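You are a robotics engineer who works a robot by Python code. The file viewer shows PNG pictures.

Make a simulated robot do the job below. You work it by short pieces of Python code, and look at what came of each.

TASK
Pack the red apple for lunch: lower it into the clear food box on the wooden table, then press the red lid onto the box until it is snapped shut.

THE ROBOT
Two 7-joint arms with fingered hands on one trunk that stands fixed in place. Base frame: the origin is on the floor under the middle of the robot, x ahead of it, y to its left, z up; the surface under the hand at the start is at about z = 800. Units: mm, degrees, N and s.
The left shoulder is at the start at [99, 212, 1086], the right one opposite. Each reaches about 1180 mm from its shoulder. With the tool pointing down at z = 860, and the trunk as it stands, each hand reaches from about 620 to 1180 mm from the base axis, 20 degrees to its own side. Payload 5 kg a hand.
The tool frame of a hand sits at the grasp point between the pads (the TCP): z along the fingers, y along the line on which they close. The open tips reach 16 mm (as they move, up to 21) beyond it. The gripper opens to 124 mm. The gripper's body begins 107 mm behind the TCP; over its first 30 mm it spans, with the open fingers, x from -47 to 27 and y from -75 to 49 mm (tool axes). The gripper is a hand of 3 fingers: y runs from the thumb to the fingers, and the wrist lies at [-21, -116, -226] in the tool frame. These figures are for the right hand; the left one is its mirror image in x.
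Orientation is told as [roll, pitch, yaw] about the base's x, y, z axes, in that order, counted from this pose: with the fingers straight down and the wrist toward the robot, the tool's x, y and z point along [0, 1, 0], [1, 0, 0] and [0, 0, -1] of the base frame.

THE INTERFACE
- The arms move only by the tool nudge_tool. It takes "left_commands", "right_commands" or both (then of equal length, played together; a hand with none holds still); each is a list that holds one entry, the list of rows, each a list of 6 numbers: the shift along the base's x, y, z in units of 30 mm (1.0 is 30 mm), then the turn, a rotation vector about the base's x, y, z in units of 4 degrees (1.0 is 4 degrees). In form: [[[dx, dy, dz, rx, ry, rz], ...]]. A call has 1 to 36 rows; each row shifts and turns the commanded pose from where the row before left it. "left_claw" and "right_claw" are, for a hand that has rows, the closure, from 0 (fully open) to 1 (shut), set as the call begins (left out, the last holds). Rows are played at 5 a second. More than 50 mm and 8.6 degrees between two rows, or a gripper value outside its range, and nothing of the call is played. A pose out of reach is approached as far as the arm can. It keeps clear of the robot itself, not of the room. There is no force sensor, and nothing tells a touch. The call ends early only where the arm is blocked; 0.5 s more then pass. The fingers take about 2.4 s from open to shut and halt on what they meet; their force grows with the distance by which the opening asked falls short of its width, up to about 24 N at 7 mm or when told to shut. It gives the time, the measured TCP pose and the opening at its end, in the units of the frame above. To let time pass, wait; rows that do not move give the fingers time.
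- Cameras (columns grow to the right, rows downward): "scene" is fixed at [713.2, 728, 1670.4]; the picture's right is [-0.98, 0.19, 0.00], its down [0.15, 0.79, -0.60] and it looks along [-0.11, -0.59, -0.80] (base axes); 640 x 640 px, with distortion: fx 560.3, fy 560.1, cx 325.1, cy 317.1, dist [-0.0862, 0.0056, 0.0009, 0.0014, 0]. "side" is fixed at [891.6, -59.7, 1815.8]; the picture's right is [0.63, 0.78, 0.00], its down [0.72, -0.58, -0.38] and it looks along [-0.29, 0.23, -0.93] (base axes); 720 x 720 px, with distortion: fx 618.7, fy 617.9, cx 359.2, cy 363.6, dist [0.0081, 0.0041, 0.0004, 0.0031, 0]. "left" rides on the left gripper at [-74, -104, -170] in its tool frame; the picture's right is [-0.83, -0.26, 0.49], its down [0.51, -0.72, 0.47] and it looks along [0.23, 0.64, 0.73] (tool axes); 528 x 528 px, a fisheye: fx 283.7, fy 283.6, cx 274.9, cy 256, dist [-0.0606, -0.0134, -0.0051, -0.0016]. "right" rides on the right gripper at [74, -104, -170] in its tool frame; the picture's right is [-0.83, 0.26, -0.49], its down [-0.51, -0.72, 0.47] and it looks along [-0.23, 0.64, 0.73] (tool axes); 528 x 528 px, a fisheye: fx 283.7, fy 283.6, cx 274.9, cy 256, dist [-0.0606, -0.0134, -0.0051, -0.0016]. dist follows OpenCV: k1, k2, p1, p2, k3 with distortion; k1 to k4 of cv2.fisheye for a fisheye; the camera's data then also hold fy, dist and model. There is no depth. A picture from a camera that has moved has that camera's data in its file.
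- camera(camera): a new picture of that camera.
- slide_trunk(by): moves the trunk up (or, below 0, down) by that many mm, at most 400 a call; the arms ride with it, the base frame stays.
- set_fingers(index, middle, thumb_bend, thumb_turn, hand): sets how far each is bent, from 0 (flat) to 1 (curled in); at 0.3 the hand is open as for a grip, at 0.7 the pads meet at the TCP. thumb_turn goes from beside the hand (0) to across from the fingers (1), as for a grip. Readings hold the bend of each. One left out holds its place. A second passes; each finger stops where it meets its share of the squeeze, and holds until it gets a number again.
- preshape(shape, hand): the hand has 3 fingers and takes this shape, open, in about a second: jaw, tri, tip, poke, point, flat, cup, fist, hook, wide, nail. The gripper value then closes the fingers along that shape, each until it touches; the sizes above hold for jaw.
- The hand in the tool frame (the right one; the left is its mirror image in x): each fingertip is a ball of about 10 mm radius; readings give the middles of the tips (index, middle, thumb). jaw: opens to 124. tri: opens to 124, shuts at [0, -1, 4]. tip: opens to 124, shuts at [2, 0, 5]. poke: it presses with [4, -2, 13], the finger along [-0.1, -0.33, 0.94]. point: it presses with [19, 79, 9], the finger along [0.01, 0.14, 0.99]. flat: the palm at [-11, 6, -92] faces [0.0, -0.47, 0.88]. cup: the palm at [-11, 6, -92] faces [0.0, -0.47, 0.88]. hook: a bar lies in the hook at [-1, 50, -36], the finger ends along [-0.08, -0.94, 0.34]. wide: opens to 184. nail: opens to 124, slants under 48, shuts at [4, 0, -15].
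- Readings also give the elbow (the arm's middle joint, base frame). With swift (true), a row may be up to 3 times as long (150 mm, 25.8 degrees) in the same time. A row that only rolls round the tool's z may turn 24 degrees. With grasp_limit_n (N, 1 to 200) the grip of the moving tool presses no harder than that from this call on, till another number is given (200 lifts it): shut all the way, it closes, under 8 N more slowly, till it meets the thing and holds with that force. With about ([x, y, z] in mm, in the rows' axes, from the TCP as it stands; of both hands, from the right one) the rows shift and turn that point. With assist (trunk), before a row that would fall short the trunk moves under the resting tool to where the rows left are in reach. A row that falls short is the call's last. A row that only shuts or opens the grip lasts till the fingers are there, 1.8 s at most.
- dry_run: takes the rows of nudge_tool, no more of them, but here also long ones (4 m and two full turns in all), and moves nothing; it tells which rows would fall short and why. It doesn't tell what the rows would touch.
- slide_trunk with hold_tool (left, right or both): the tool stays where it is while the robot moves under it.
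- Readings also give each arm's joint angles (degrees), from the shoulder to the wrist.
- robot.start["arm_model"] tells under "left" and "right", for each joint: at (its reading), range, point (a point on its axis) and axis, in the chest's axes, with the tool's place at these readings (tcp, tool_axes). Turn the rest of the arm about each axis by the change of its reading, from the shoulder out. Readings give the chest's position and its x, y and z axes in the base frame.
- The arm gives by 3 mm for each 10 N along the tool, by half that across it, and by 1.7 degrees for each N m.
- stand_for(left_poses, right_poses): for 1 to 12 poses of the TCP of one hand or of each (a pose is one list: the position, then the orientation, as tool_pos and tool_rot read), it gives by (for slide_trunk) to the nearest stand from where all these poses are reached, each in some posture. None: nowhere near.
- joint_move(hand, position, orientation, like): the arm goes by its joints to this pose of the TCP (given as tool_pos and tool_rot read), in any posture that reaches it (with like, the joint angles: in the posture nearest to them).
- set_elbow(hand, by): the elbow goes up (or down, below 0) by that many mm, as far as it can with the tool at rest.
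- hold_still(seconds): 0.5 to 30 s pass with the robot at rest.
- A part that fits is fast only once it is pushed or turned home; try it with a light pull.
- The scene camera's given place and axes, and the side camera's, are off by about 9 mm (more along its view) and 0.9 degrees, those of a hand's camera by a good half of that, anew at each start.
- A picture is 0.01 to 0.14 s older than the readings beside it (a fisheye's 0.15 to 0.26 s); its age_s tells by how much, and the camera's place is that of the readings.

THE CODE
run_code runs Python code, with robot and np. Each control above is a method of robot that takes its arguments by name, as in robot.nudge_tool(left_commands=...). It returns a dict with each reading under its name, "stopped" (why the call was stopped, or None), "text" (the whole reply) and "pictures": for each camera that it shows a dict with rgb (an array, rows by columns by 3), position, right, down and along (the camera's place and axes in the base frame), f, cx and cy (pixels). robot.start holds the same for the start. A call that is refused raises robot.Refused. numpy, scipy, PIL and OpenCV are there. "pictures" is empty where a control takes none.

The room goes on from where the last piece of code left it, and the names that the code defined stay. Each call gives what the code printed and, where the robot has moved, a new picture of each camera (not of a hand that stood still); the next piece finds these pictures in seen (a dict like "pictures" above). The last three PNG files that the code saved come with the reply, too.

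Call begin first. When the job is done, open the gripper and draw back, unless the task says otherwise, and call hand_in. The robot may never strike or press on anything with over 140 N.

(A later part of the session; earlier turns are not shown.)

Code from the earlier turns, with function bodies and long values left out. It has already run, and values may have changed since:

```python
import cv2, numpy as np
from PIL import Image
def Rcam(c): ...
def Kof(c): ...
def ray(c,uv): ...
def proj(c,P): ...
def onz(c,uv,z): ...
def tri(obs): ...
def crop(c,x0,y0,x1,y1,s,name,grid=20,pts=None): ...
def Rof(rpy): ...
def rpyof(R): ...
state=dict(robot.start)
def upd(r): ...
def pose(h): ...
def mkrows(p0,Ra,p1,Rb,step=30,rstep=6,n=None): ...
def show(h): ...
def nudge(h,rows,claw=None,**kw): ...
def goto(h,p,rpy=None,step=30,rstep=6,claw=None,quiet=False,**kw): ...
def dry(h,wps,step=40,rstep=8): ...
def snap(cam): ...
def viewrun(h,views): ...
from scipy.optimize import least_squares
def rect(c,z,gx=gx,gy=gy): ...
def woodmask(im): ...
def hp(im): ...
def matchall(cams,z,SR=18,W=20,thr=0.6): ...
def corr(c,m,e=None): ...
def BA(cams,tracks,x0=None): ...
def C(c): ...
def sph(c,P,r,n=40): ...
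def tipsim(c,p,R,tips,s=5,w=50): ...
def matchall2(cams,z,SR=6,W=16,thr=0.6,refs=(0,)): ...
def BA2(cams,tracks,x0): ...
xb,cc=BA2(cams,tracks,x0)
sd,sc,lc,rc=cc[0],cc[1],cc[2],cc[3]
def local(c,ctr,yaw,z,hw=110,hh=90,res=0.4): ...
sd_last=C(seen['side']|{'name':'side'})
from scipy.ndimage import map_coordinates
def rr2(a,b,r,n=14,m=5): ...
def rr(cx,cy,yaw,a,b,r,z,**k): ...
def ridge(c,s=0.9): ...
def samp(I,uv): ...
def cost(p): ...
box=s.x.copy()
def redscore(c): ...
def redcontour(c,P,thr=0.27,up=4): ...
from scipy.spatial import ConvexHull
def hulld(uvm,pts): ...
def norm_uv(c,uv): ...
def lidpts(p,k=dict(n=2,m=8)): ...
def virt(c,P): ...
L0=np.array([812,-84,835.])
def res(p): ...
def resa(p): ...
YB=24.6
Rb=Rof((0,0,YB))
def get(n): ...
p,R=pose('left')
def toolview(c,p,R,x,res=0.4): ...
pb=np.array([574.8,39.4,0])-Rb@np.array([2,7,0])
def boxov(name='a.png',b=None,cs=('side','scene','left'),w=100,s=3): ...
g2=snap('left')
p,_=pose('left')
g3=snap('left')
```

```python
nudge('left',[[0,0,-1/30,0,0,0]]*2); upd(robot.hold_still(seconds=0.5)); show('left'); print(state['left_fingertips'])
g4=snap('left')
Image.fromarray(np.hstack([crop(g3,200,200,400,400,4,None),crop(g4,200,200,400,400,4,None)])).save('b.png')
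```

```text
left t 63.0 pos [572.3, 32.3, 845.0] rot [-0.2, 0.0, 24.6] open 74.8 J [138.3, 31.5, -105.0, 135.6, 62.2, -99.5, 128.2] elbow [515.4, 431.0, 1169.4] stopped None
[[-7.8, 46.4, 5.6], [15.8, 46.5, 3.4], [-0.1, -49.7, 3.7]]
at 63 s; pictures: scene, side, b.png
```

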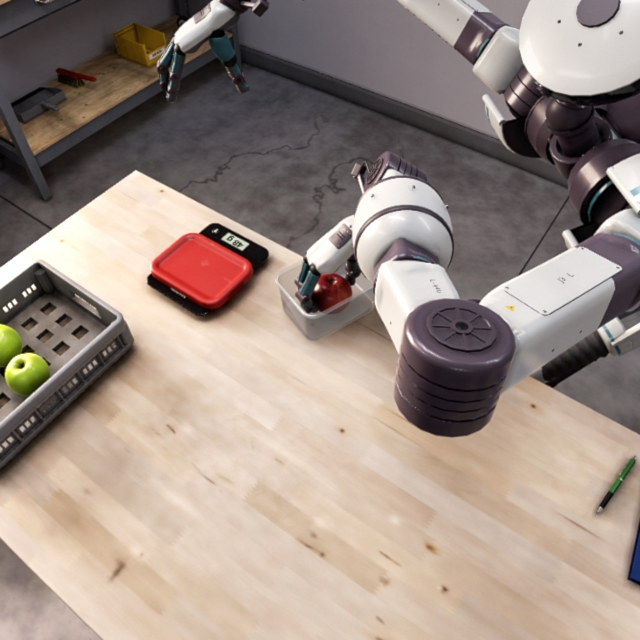

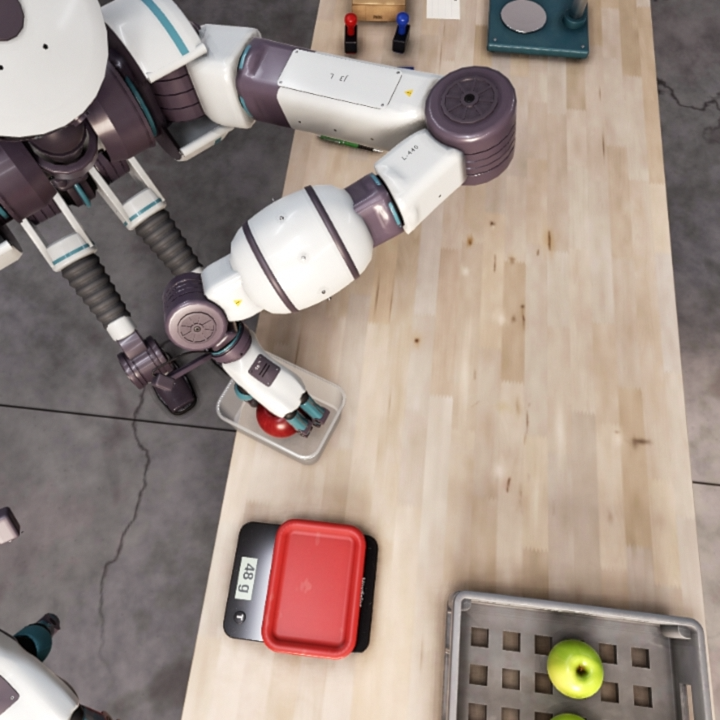

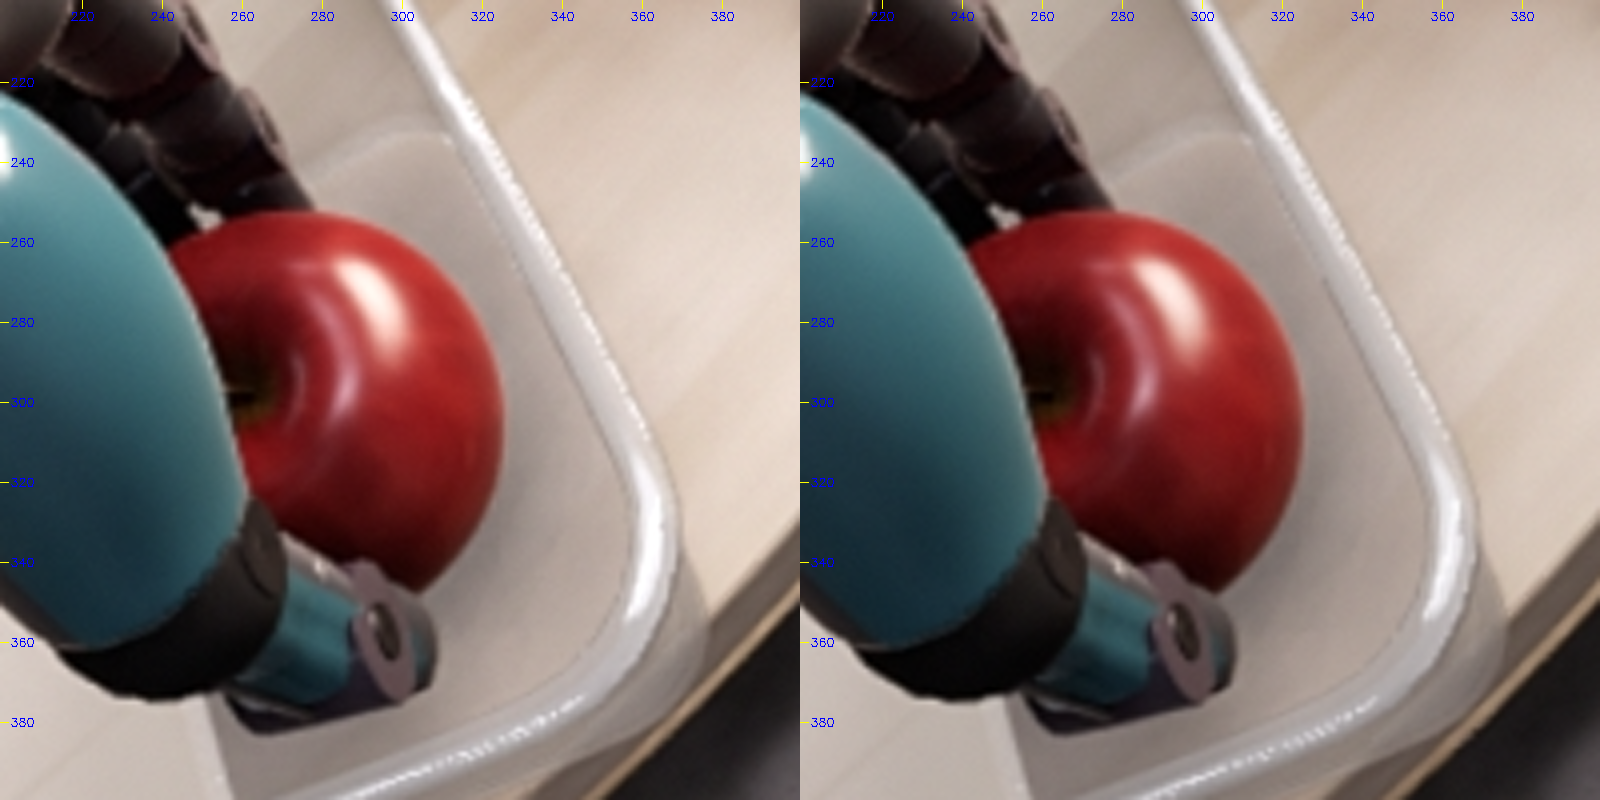

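```python
nudge('left',[[0,0,1.5/30,0,0,0]]*2); show('left')
nudge('left',[[0]*6]*4,claw=0.26); show('left'); print(state['left_fingertips'])
boxov()
```

```text
left t 63.6 pos [572.3, 32.0, 845.5] rot [-0.2, 0.0, 24.6] open 74.8 J [138.4, 31.4, -104.9, 135.6, 62.4, -99.6, 128.2] elbow [515.4, 431.0, 1169.4] stopped None
left t 65.4 pos [572.0, 31.2, 843.0] rot [-0.2, 0.2, 24.5] open 92.8 J [138.2, 31.5, -105.0, 135.6, 62.2, -99.5, 128.2] elbow [520.6, 432.2, 1169.3] stopped None
[[-7.4, 54.7, 5.1], [15.4, 56.5, 4.9], [-0.4, -56.6, 3.5]]
at 65 s; pictures: scene, left, side, a.png
```

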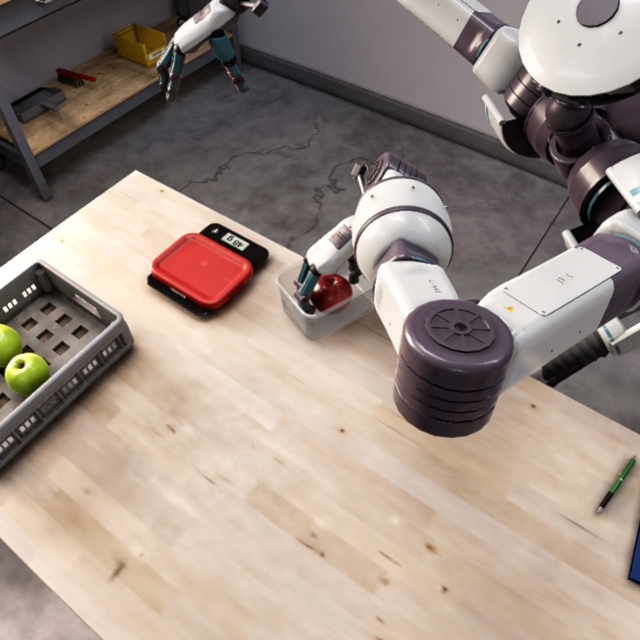

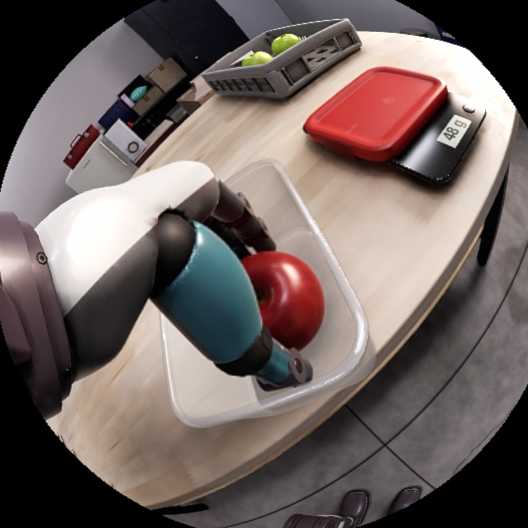

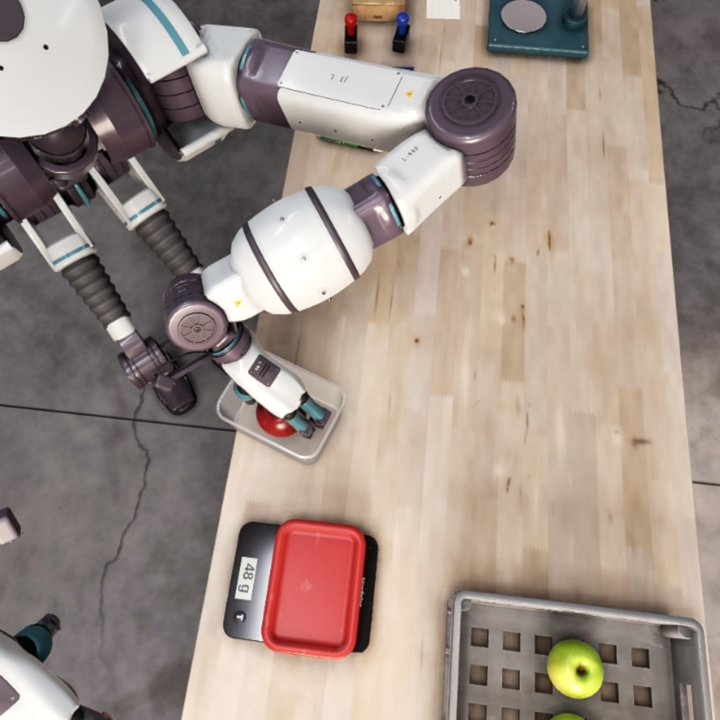

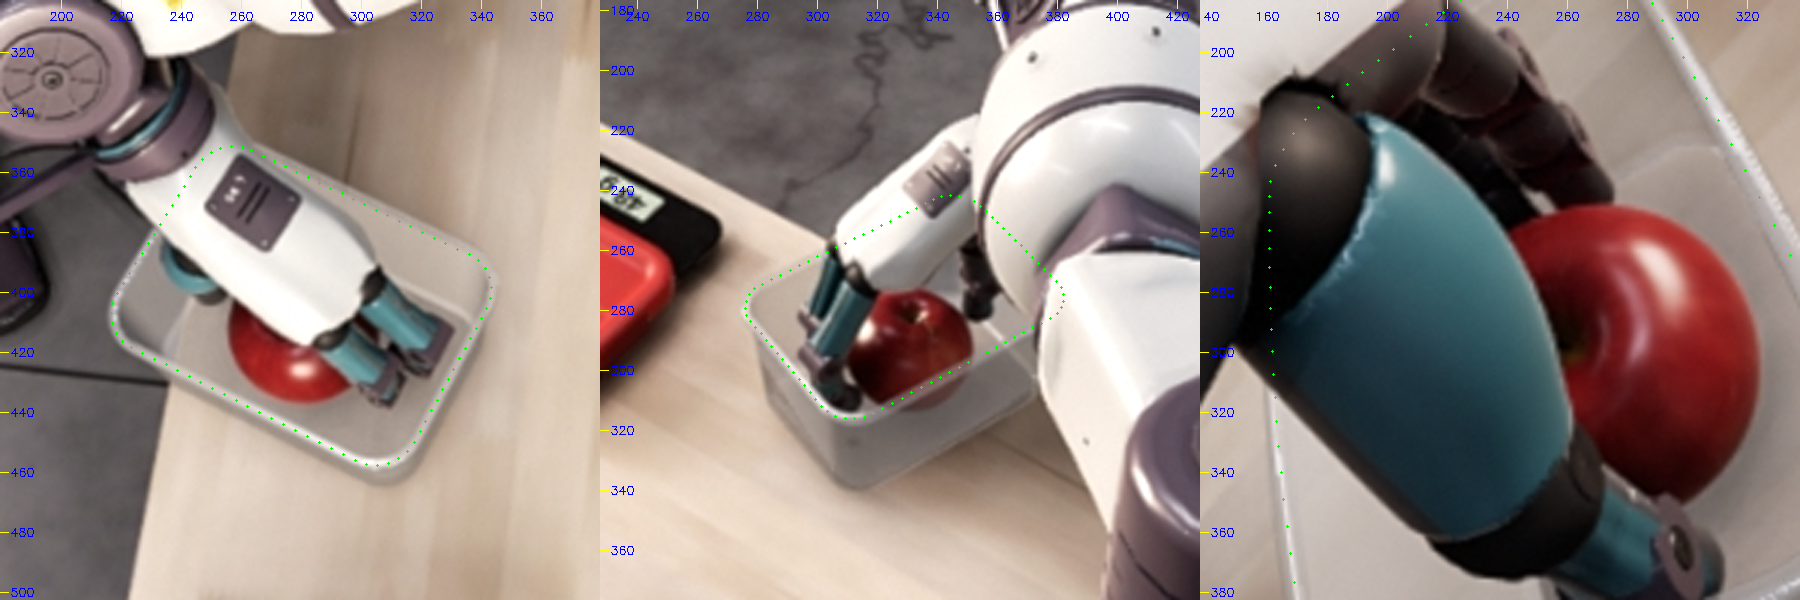

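```python
p,R=pose('left')
goto('left',p+[0,0,90],R,step=10)
goto('left',[600,120,1000],(0,0,10),step=25); upd(robot.hold_still(seconds=0.5)); lv1=snap('left')
goto('left',[680,380,1000],(0,0,-10),step=35)
boxov(cs=('side','scene'))
```

```text
left t 67.7 pos [571.7, 32.8, 934.8] rot [-0.2, 0.2, 24.5] open 92.8 J [145.0, 33.0, -97.3, 134.9, 73.1, -102.1, 123.5] elbow [498.2, 442.8, 1222.2] stopped None
left t 69.2 pos [600.3, 121.1, 999.5] rot [0.1, -0.1, 10.5] open 92.8 J [148.4, 50.3, -94.0, 135.3, 72.8, -92.4, 94.2] elbow [404.7, 558.7, 1217.0] stopped None
left t 72.0 pos [679.7, 378.1, 996.9] rot [-0.1, 0.0, -9.6] open 92.8 J [143.3, 79.0, -92.4, 118.7, 80.9, -69.4, 32.7] elbow [216.2, 675.0, 1129.7] stopped None
at 72 s; pictures: scene, left, side, a.png
```

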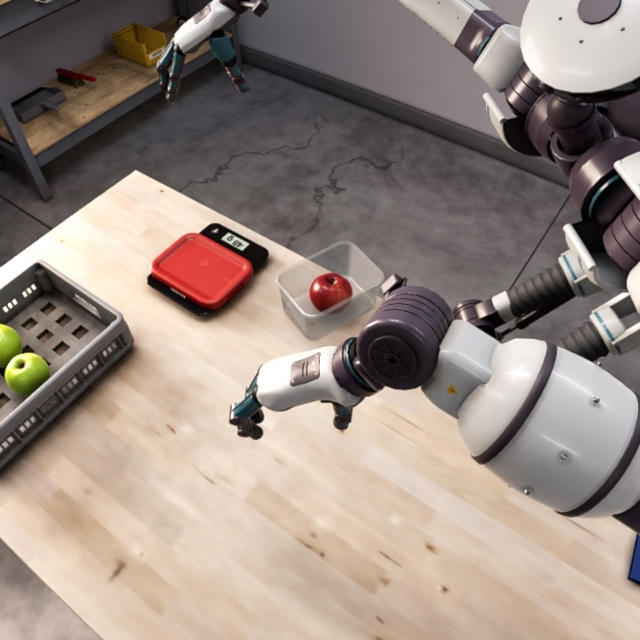

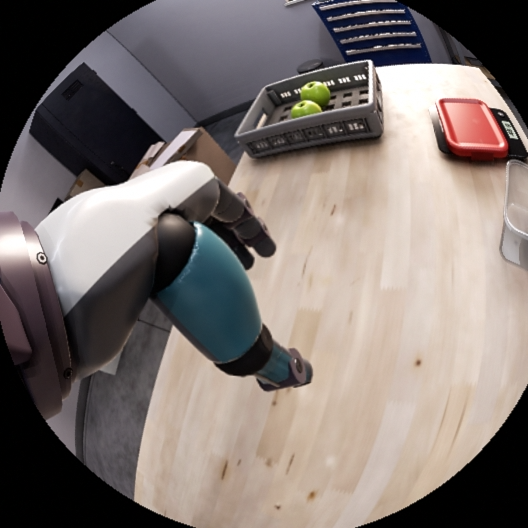

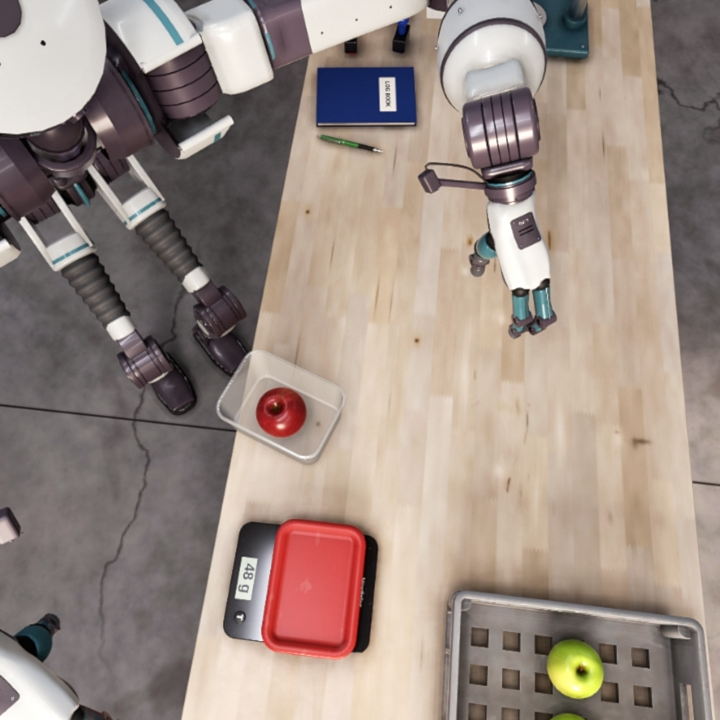

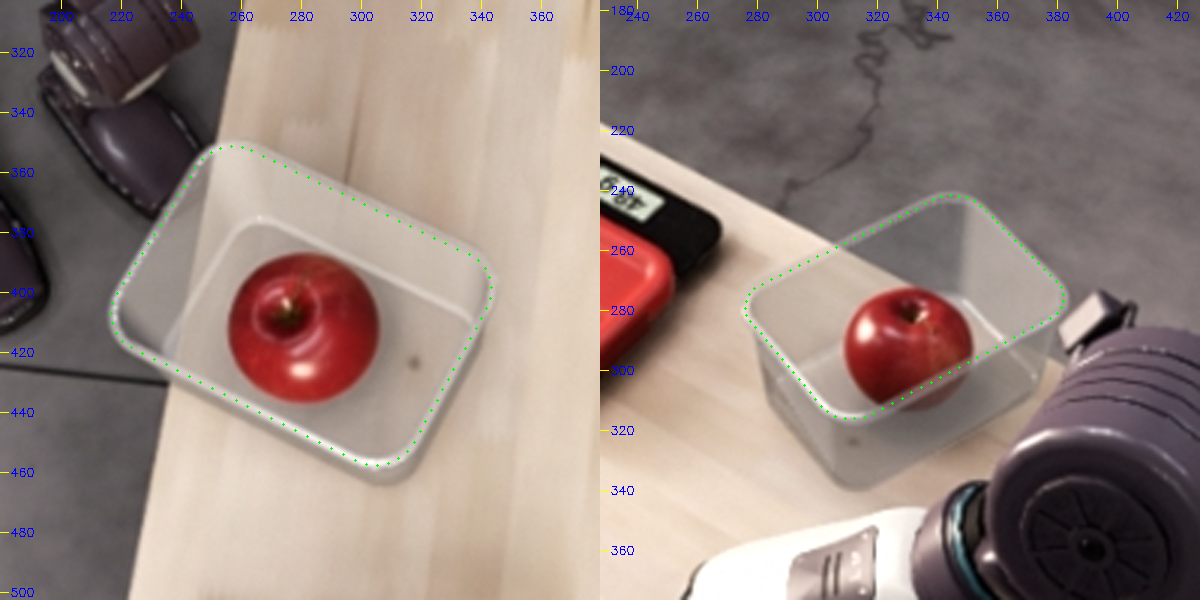

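```python
def rg(c):
    f=np.ascontiguousarray(c['rgb']).astype('f'); return f[...,0]-f[...,1]
def silh(c,P,n=90):
    ctr=P.mean(0); v=virt(c,ctr); q=v(P-c['position']); h=ConvexHull(q).vertices; Q=P[h]; Q=np.vstack([Q,Q[:1]]); qq=np.vstack([q[h],q[h[:1]]])
    s=np.r_[0,np.cumsum(np.linalg.norm(np.diff(qq,axis=0),axis=1))]; t=np.linspace(0,s[-1],n,endpoint=False)
    S=np.array([np.interp(t,s,Q[:,k]) for k in range(3)]).T; S2=np.array([np.interp((t+.3),s,Q[:,k]) for k in range(3)]).T
    uv=proj(c,S); d=proj(c,S2)-uv; d/=np.linalg.norm(d,axis=1)[:,None]+1e-9; N=np.c_[d[:,1],-d[:,0]]; N*=np.sign(((uv-uv.mean(0))*N).sum(1))[:,None]
    return uv,N
def edges(c,P,rng=4,n=90):
    uv,N=silh(c,P,n); I=rg(c); out=[]; ts=np.arange(-rng-2,rng+3.01,0.1)
    for u,nn in zip(uv,N):
        pr=map_coordinates(I,[(u[1]+ts*nn[1]),(u[0]+ts*nn[0])],order=1,cval=0)
        bg=pr[-10:].mean()
        if bg>40 or pr[:40].max()<55: continue
        k=np.where(pr>bg+22)[0].max(); 
        if k<26: continue
        top=pr[k-22:k-12].mean(); th=(top+bg)/2; j=np.where(pr[:k+8]>th)[0]
        if len(j)==0 or top<45: continue
        out.append(u+ts[j.max()]*nn)
    return np.array(out)
vl=[sd_last,sc,cc[3],cc[6],cc[8],cc[15],cc[14],C(g4),C(lv1),cc[5],cc[16]]
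lid=np.array([819,-82,-44.5,93.5,68,26,821,838.])
for it in range(3):
    data=[]
    for c in vl:
        k=edges(c,lidpts(lid)); v=virt(c,L0); data.append((c,v,v(ray(c,k)),k))
    def res(p): 
        P=lidpts(p); return np.concatenate([hulld(v(P-c['position']),k) for c,v,k,_ in data])
    s=least_squares(res,lid,loss='cauchy',f_scale=0.5); lid=s.x.copy(); print(lid.round(2).tolist(),np.median(abs(s.fun)))
o=[]
for c in [vl[i] for i in (0,1,3,4,7,8)]:
    uv,_=silh(c,lidpts(lid)); u,v=uv.mean(0).astype(int); u=min(max(u,100),c['rgb'].shape[0]-100); v=max(100,min(v,c['rgb'].shape[0]-100))
    o.append(crop(c,u-100,v-100,u+100,v+100,3,None,pts=uv))
Image.fromarray(np.vstack([np.hstack(o[:3]),np.hstack(o[3:])])).save('a.png')
crop(g4,290,50,500,200,7,'b.png');
```

```text
[820.99, -82.74, -44.92, 94.83, 70.9, 31.62, 817.53, 834.2] 0.41324914221623743
[820.93, -82.81, -44.89, 94.81, 70.81, 31.63, 816.67, 834.43] 0.4029742354451571
[820.93, -82.8, -44.88, 94.82, 70.81, 31.6, 816.7, 834.38] 0.4119254945616895
at 72 s; pictures: a.png, b.png
```

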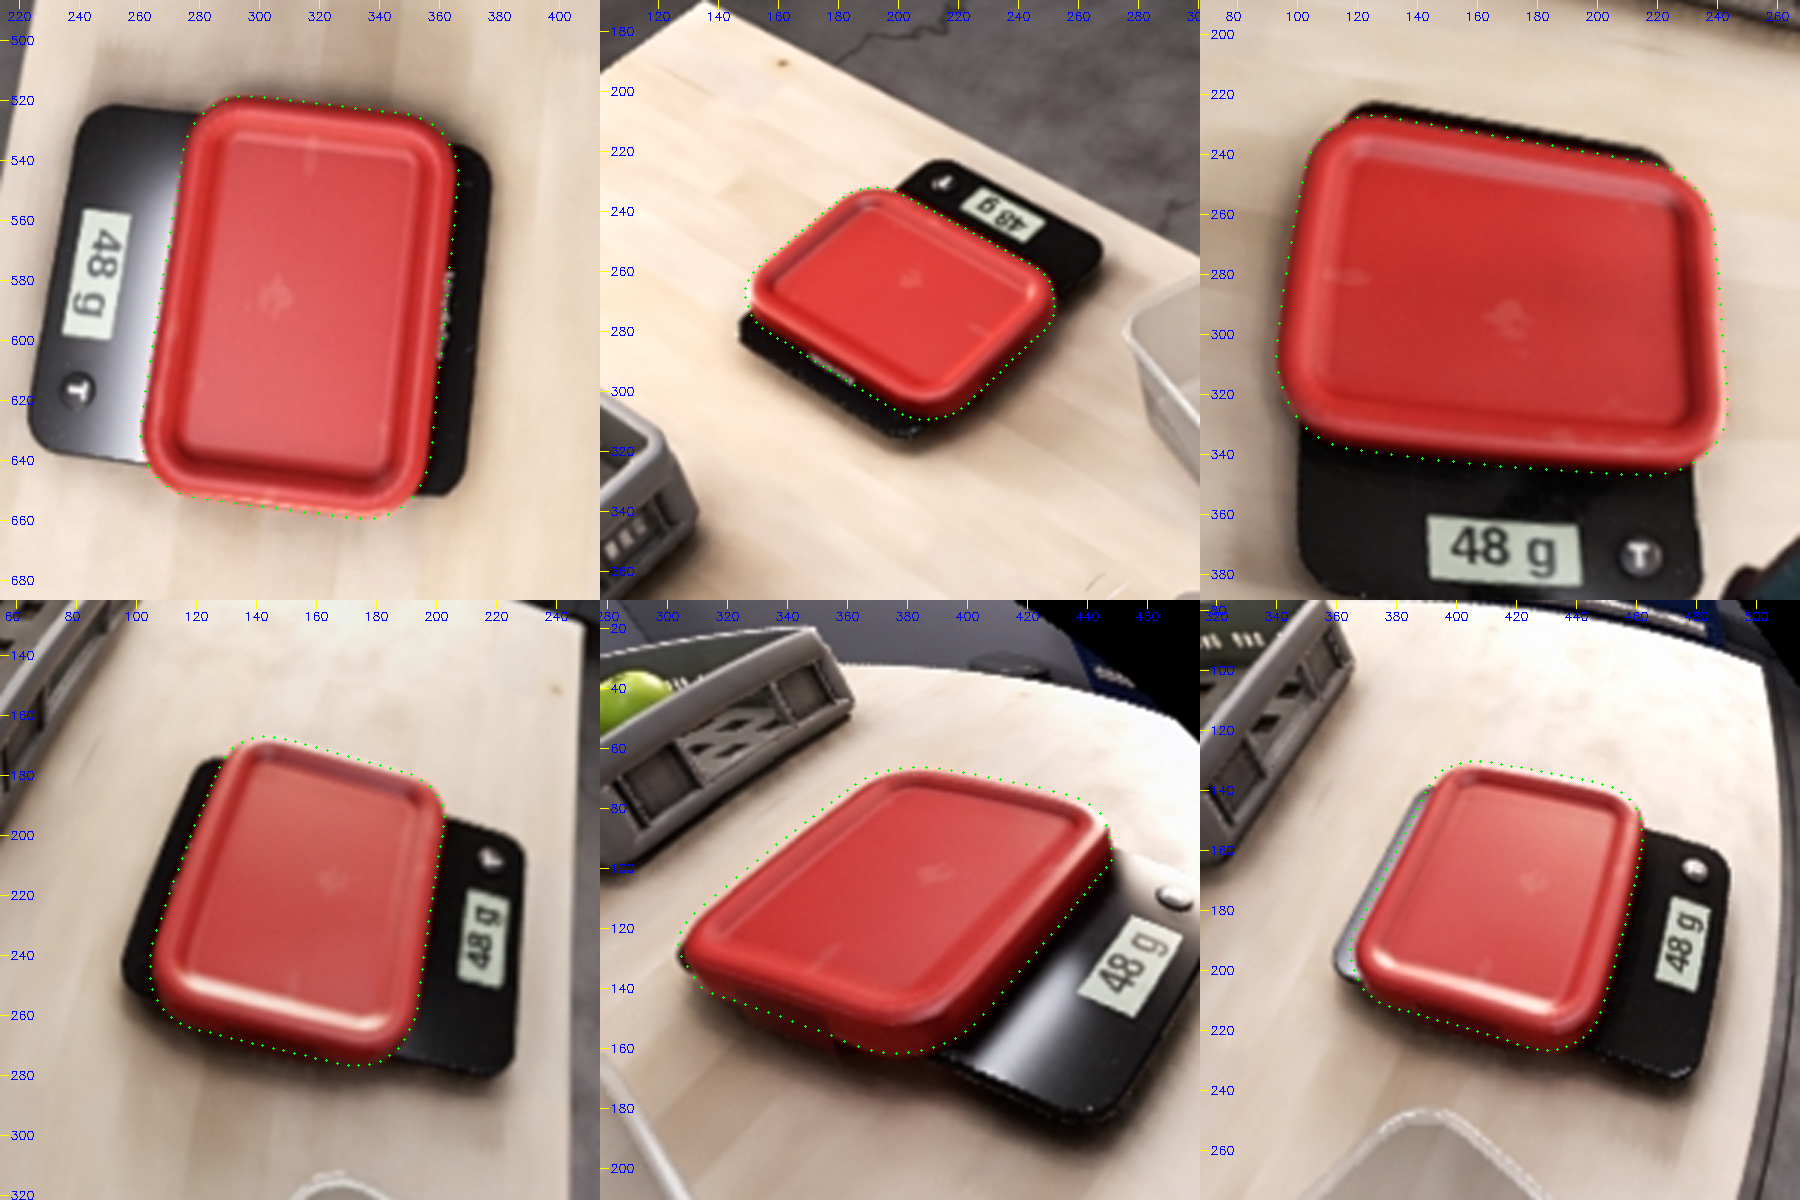

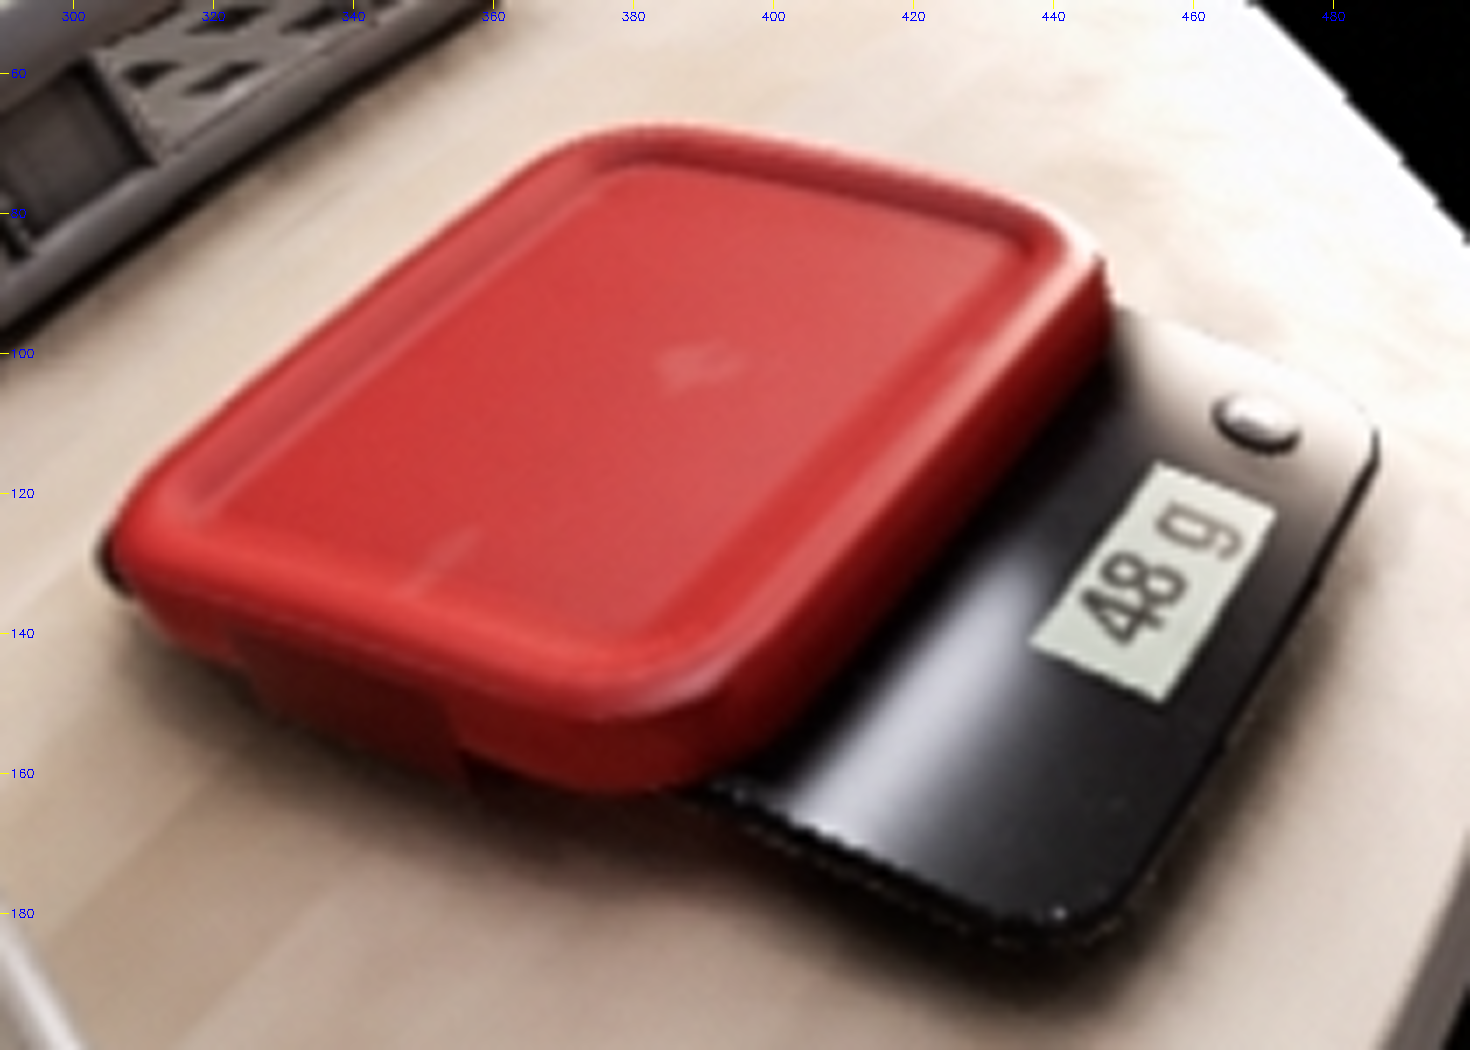

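```python
print('mark',tri([(sc,(204,262)),(sd,(305.5,585.5)),(rc,(209,343)),(C(g4),(388.5,102))]))
print('display corners',tri([(C(g4),(455.5,149.8)),(sc,(247.5,244.5)),(sd,(241.5,556.5))]),tri([(C(g4),(471.8,122.8)),(sc,(226.5,232)),(sd,(234.7,598))]))
YL=45.1
dry('right',[((821,-83,960),(0,0,YL)),((821,-83,828),(0,0,YL)),((821,-83,960),(0,0,YL)),((575,39,960),(0,0,YB-90)),((575,39,885),(0,0,YB-90))])
upd(robot.preshape(shape='wide',hand='right')); print(state['right_opening'],state['right_fingertips'])
goto('right',(821,-83,940),(0,0,YL),step=35,rstep=7)
for cl in (0.1,0.17,0.25):
    nudge('right',[[0]*6]*3,claw=cl); print(cl,state['right_opening'],state['right_fingertips'],state['right_bend'])
```

```text
mark (array([811.8, -92.9, 829.7]), [2.140730345943329, 0.19659545807388049, 1.8066565984970802, 1.5912103712043615])
display corners (array([ 717.1, -146.2,  814.6]), [0.6070562675002207, 2.2483882082621554, 1.9000428323318839]) (array([ 759.6, -188.6,  816.3]), [1.4672751534214348, 2.460417065868213, 1.4401567027023507])
32 every row is in reach
right fingertips at the last pose, as now bent (base frame): [[612.0, -19.0, 880.0], [590.0, -31.0, 879.0], [544.0, 107.0, 882.0]]
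174.3 [[8.8, 101.5, -16.4], [-15.6, 98.0, -15.4], [-0.6, -101.3, -17.3]]
right t 75.2 pos [820.3, -80.8, 936.8] rot [-0.1, 0.5, 45.1] open 183.5 J [137.3, 43.2, -94.5, 97.6, -88.6, 55.9, -168.9] elbow [468.6, -513.4, 1143.3] stopped None
0.1 166.6 [[8.8, 92.0, -10.6], [-16.4, 91.7, -10.1], [0.0, -93.8, -9.1]] [0.21, 0.21, 0.0, 1.0]
0.17 152.5 [[8.4, 84.6, -5.4], [-15.5, 86.7, -3.8], [0.8, -87.1, -5.8]] [0.25, 0.24, 0.0, 1.0]
0.25 137.0 [[8.2, 79.3, 0.8], [-15.9, 78.0, 1.2], [-0.5, -79.0, -0.8]] [0.28, 0.27, 0.19, 0.97]
at 80 s; pictures: scene, right, side
```

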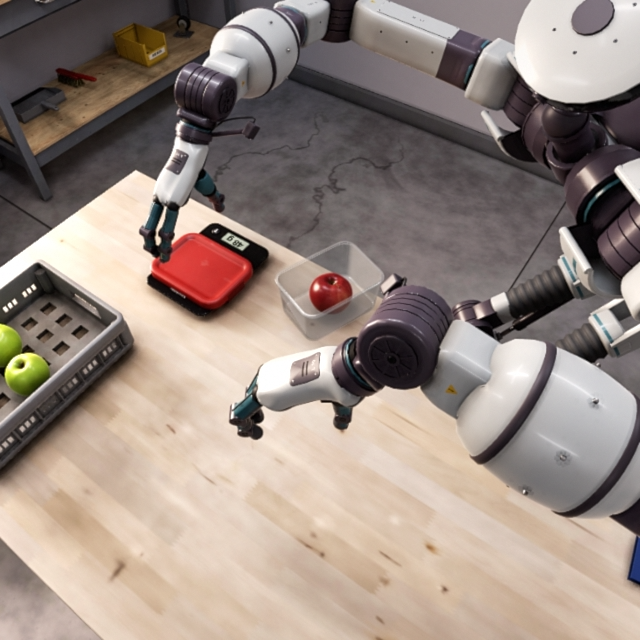

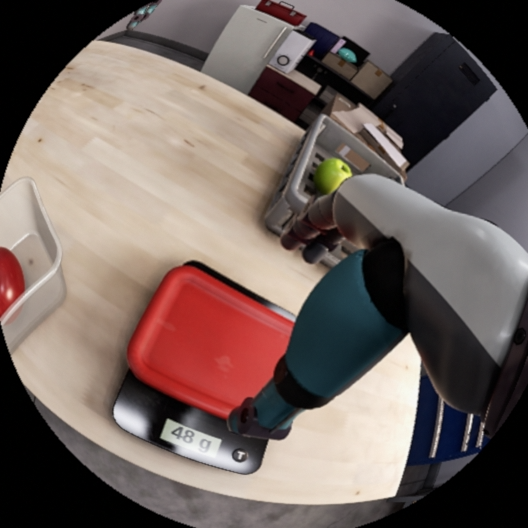

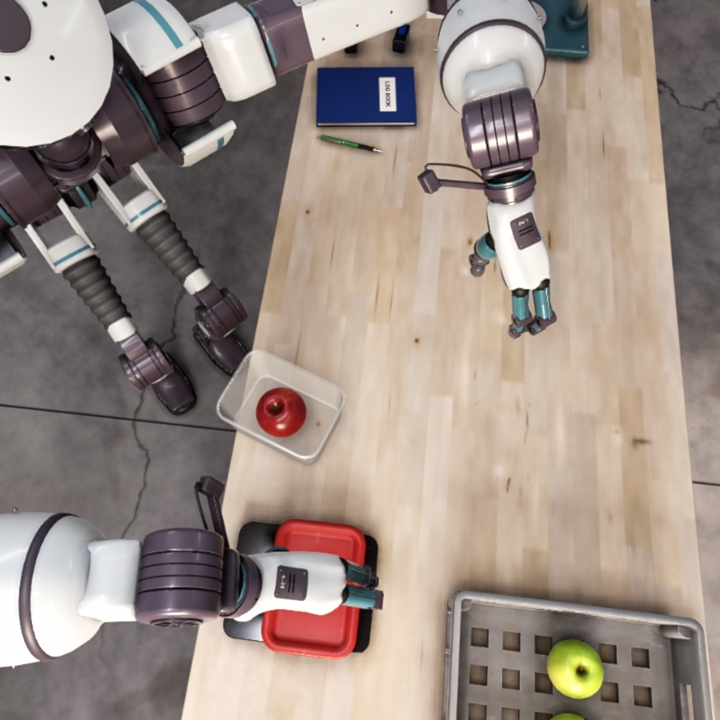

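```python
RL=Rof((0,0,YL)); pl=np.array([820.9,-82.8,0])-RL@np.array([-2,0,0]); print(pl)
goto('right',pl+[0,0,870],RL,step=15,claw=0.13)
goto('right',pl+[0,0,838],RL,step=8)
upd(robot.hold_still(seconds=0.5)); show('right'); print(state['right_fingertips'])
def lidov(name='a.png',P=None,cs=('side','scene','right'),w=100,s=3,tips=True):
    o=[]; P=lidpts(lid) if P is None else P; p,R=pose('right')
    for n in cs:
        c=C(snap(n)); uv,_=silh(c,P); ww=w if n in('side','scene') else 150; u,v=uv.mean(0).astype(int); H=c['rgb'].shape[0]; u=int(np.clip(u,ww,H-ww)); v=int(np.clip(v,ww,H-ww))
        if tips: uv=np.vstack([uv]+[sph(c,p+R@np.array(t),10,16) for t in state['right_fingertips']])
        o.append(crop(c,u-ww,v-ww,u+ww,v+ww,s*w/ww,None,pts=uv))
    Image.fromarray(np.hstack(o)).save(name)
lidov()
```

```text
[819.5 -81.4   0. ]
right t 81.5 pos [819.8, -81.1, 870.2] rot [0.2, -0.2, 45.5] open 160.4 J [131.4, 43.7, -96.5, 98.2, -93.1, 50.2, -168.7] elbow [468.4, -516.1, 1120.2] stopped None
right t 82.8 pos [819.6, -81.2, 838.9] rot [0.1, 0.0, 45.0] open 160.4 J [129.1, 43.7, -97.2, 98.4, -96.0, 48.3, -167.3] elbow [467.6, -516.4, 1104.3] stopped None
right t 83.3 pos [819.4, -81.2, 839.0] rot [0.1, 0.0, 45.0] open 160.4 J [129.1, 43.7, -97.2, 98.5, -96.0, 48.3, -167.3] elbow [467.6, -516.4, 1104.3] stopped None
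[[8.8, 89.8, -8.0], [-16.1, 90.0, -6.5], [-0.5, -90.6, -7.5]]
at 83 s; pictures: scene, right, side, a.png
```

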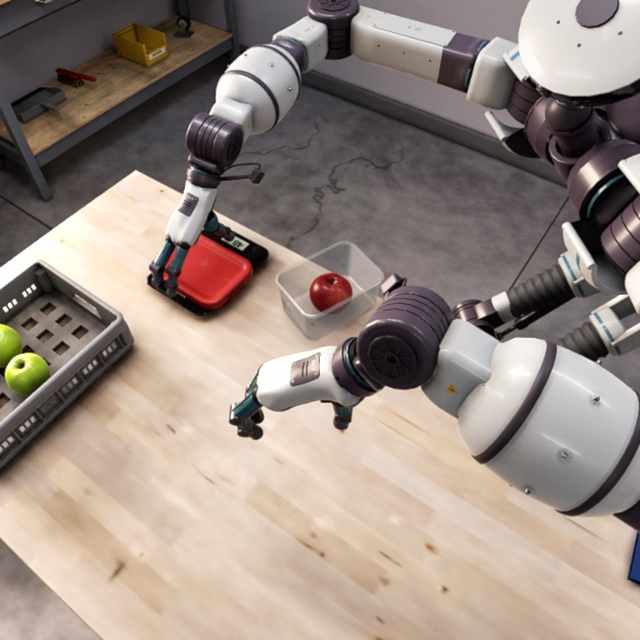

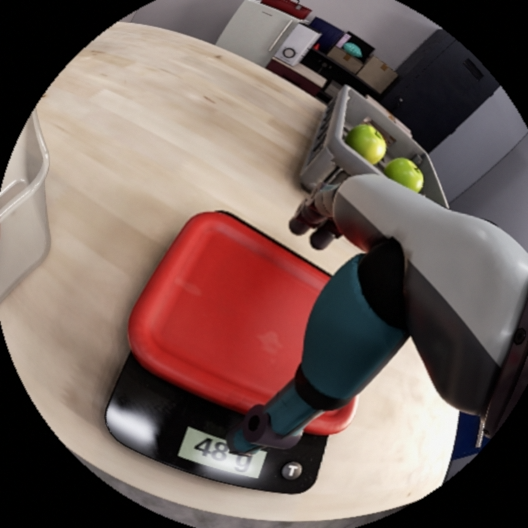

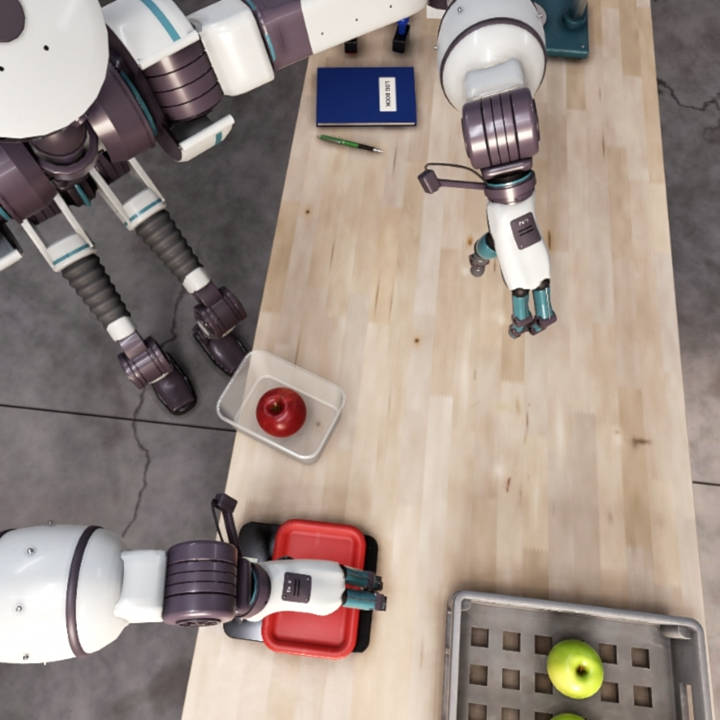

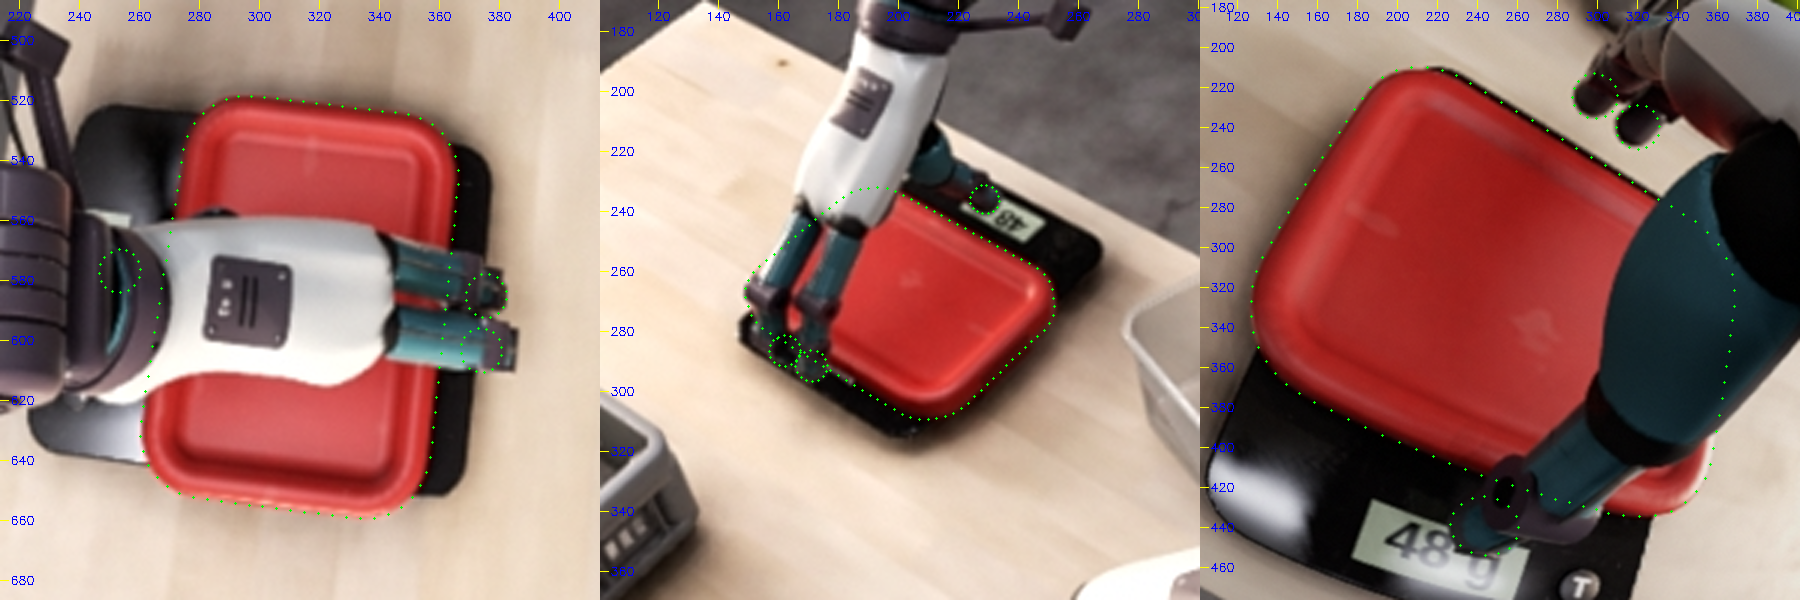

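```python
goto('right',pl+[0,0,827.5],RL,step=5)
nudge('right',[[0]*6]*3,claw=0.21); show('right'); print(state['right_fingertips'])
lidov()
```

```text
right t 84.3 pos [818.6, -82.4, 826.4] rot [0.0, 0.0, 45.0] open 160.4 J [128.3, 43.7, -97.4, 98.5, -97.0, 47.6, -167.0] elbow [471.2, -516.0, 1098.5] stopped None
right t 86.0 pos [818.5, -82.2, 826.2] rot [0.1, -0.1, 45.0] open 145.2 J [128.3, 43.7, -97.4, 98.5, -97.0, 47.5, -167.0] elbow [471.2, -516.0, 1098.5] stopped None
[[8.6, 83.2, -2.7], [-15.8, 83.1, -2.2], [0.2, -83.8, -3.7]]
at 86 s; pictures: scene, right, side, a.png
```

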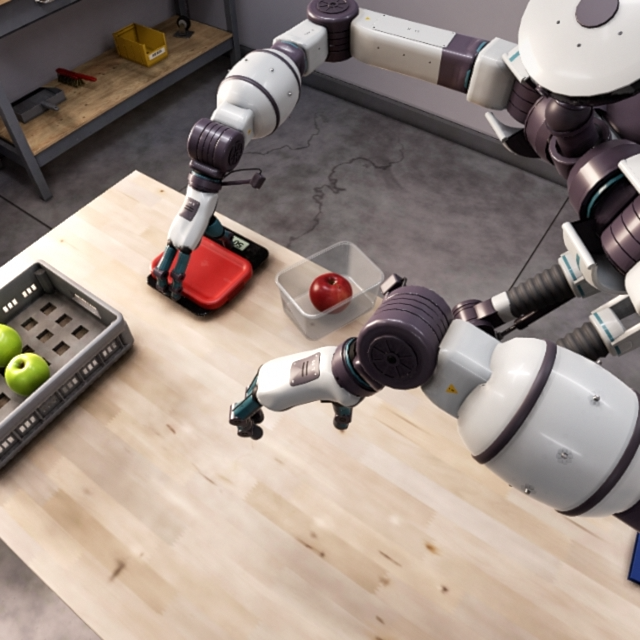

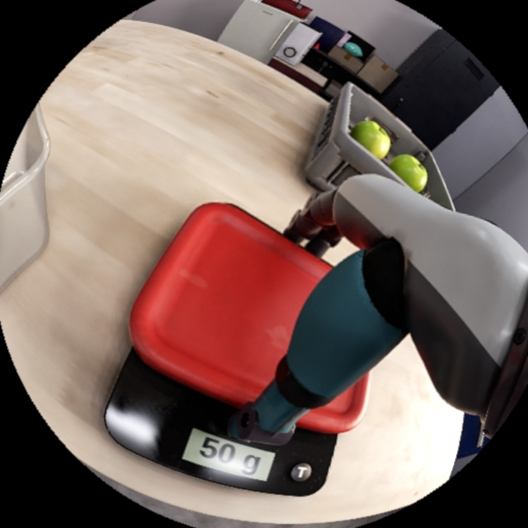

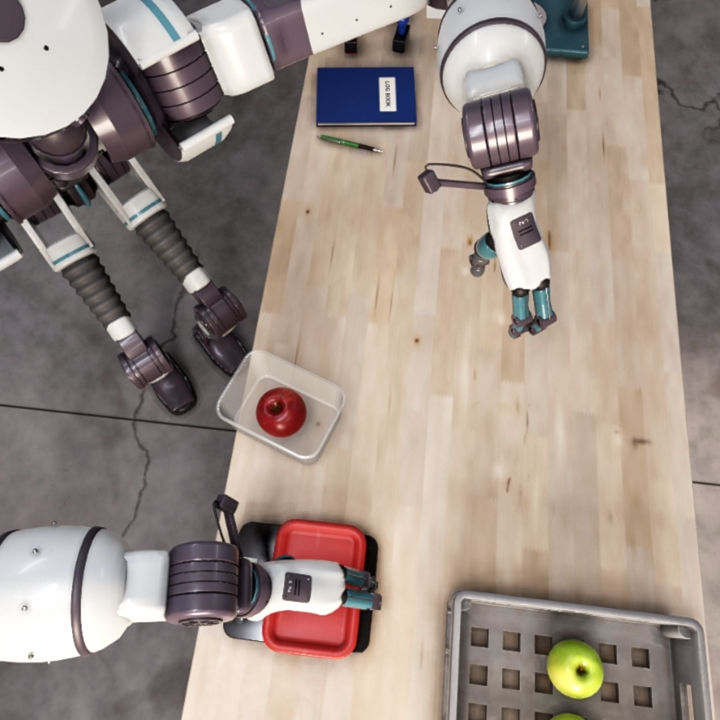

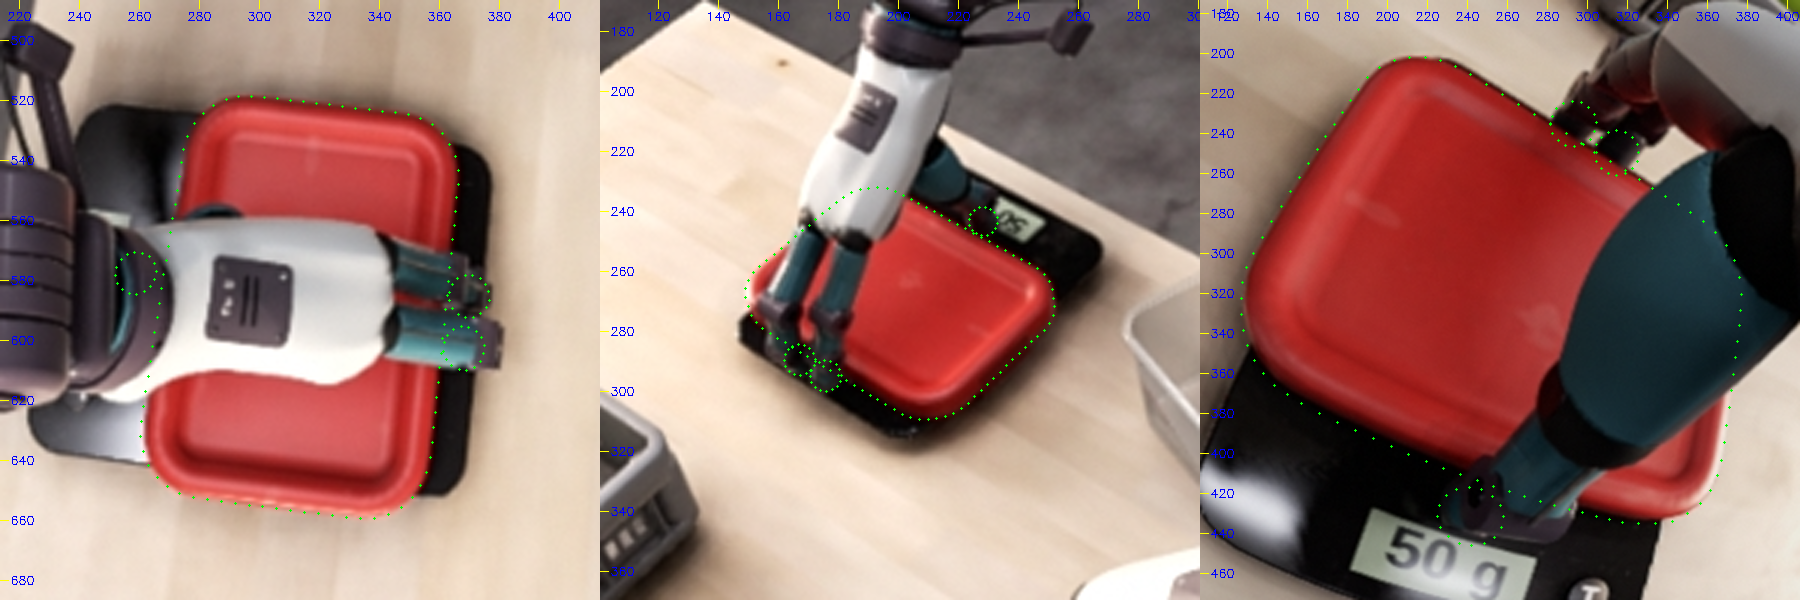

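```python
nudge('right',[[0]*6]*3,claw=1.0,grasp_limit_n=12); show('right'); print(state['right_fingertips'])
upd(robot.hold_still(seconds=0.7)); show('right'); print(state['right_fingertips'])
lidov()
```

```text
right t 87.5 pos [819.5, -80.6, 829.5] rot [0.0, -0.9, 45.0] open 137.5 J [128.2, 43.9, -97.2, 98.7, -97.3, 46.9, -167.0] elbow [468.1, -520.1, 1098.4] stopped None
[[9.6, 78.1, 0.6], [-15.6, 78.0, 2.2], [-0.5, -79.3, -1.9]]
right t 88.2 pos [819.4, -80.7, 829.6] rot [0.1, -0.8, 45.0] open 136.5 J [128.2, 43.9, -97.2, 98.7, -97.2, 47.0, -167.0] elbow [468.1, -520.1, 1098.4] stopped None
[[9.6, 78.1, 0.6], [-15.2, 77.4, 2.9], [0.4, -77.8, -0.7]]
at 88 s; pictures: scene, right, side, a.png
```

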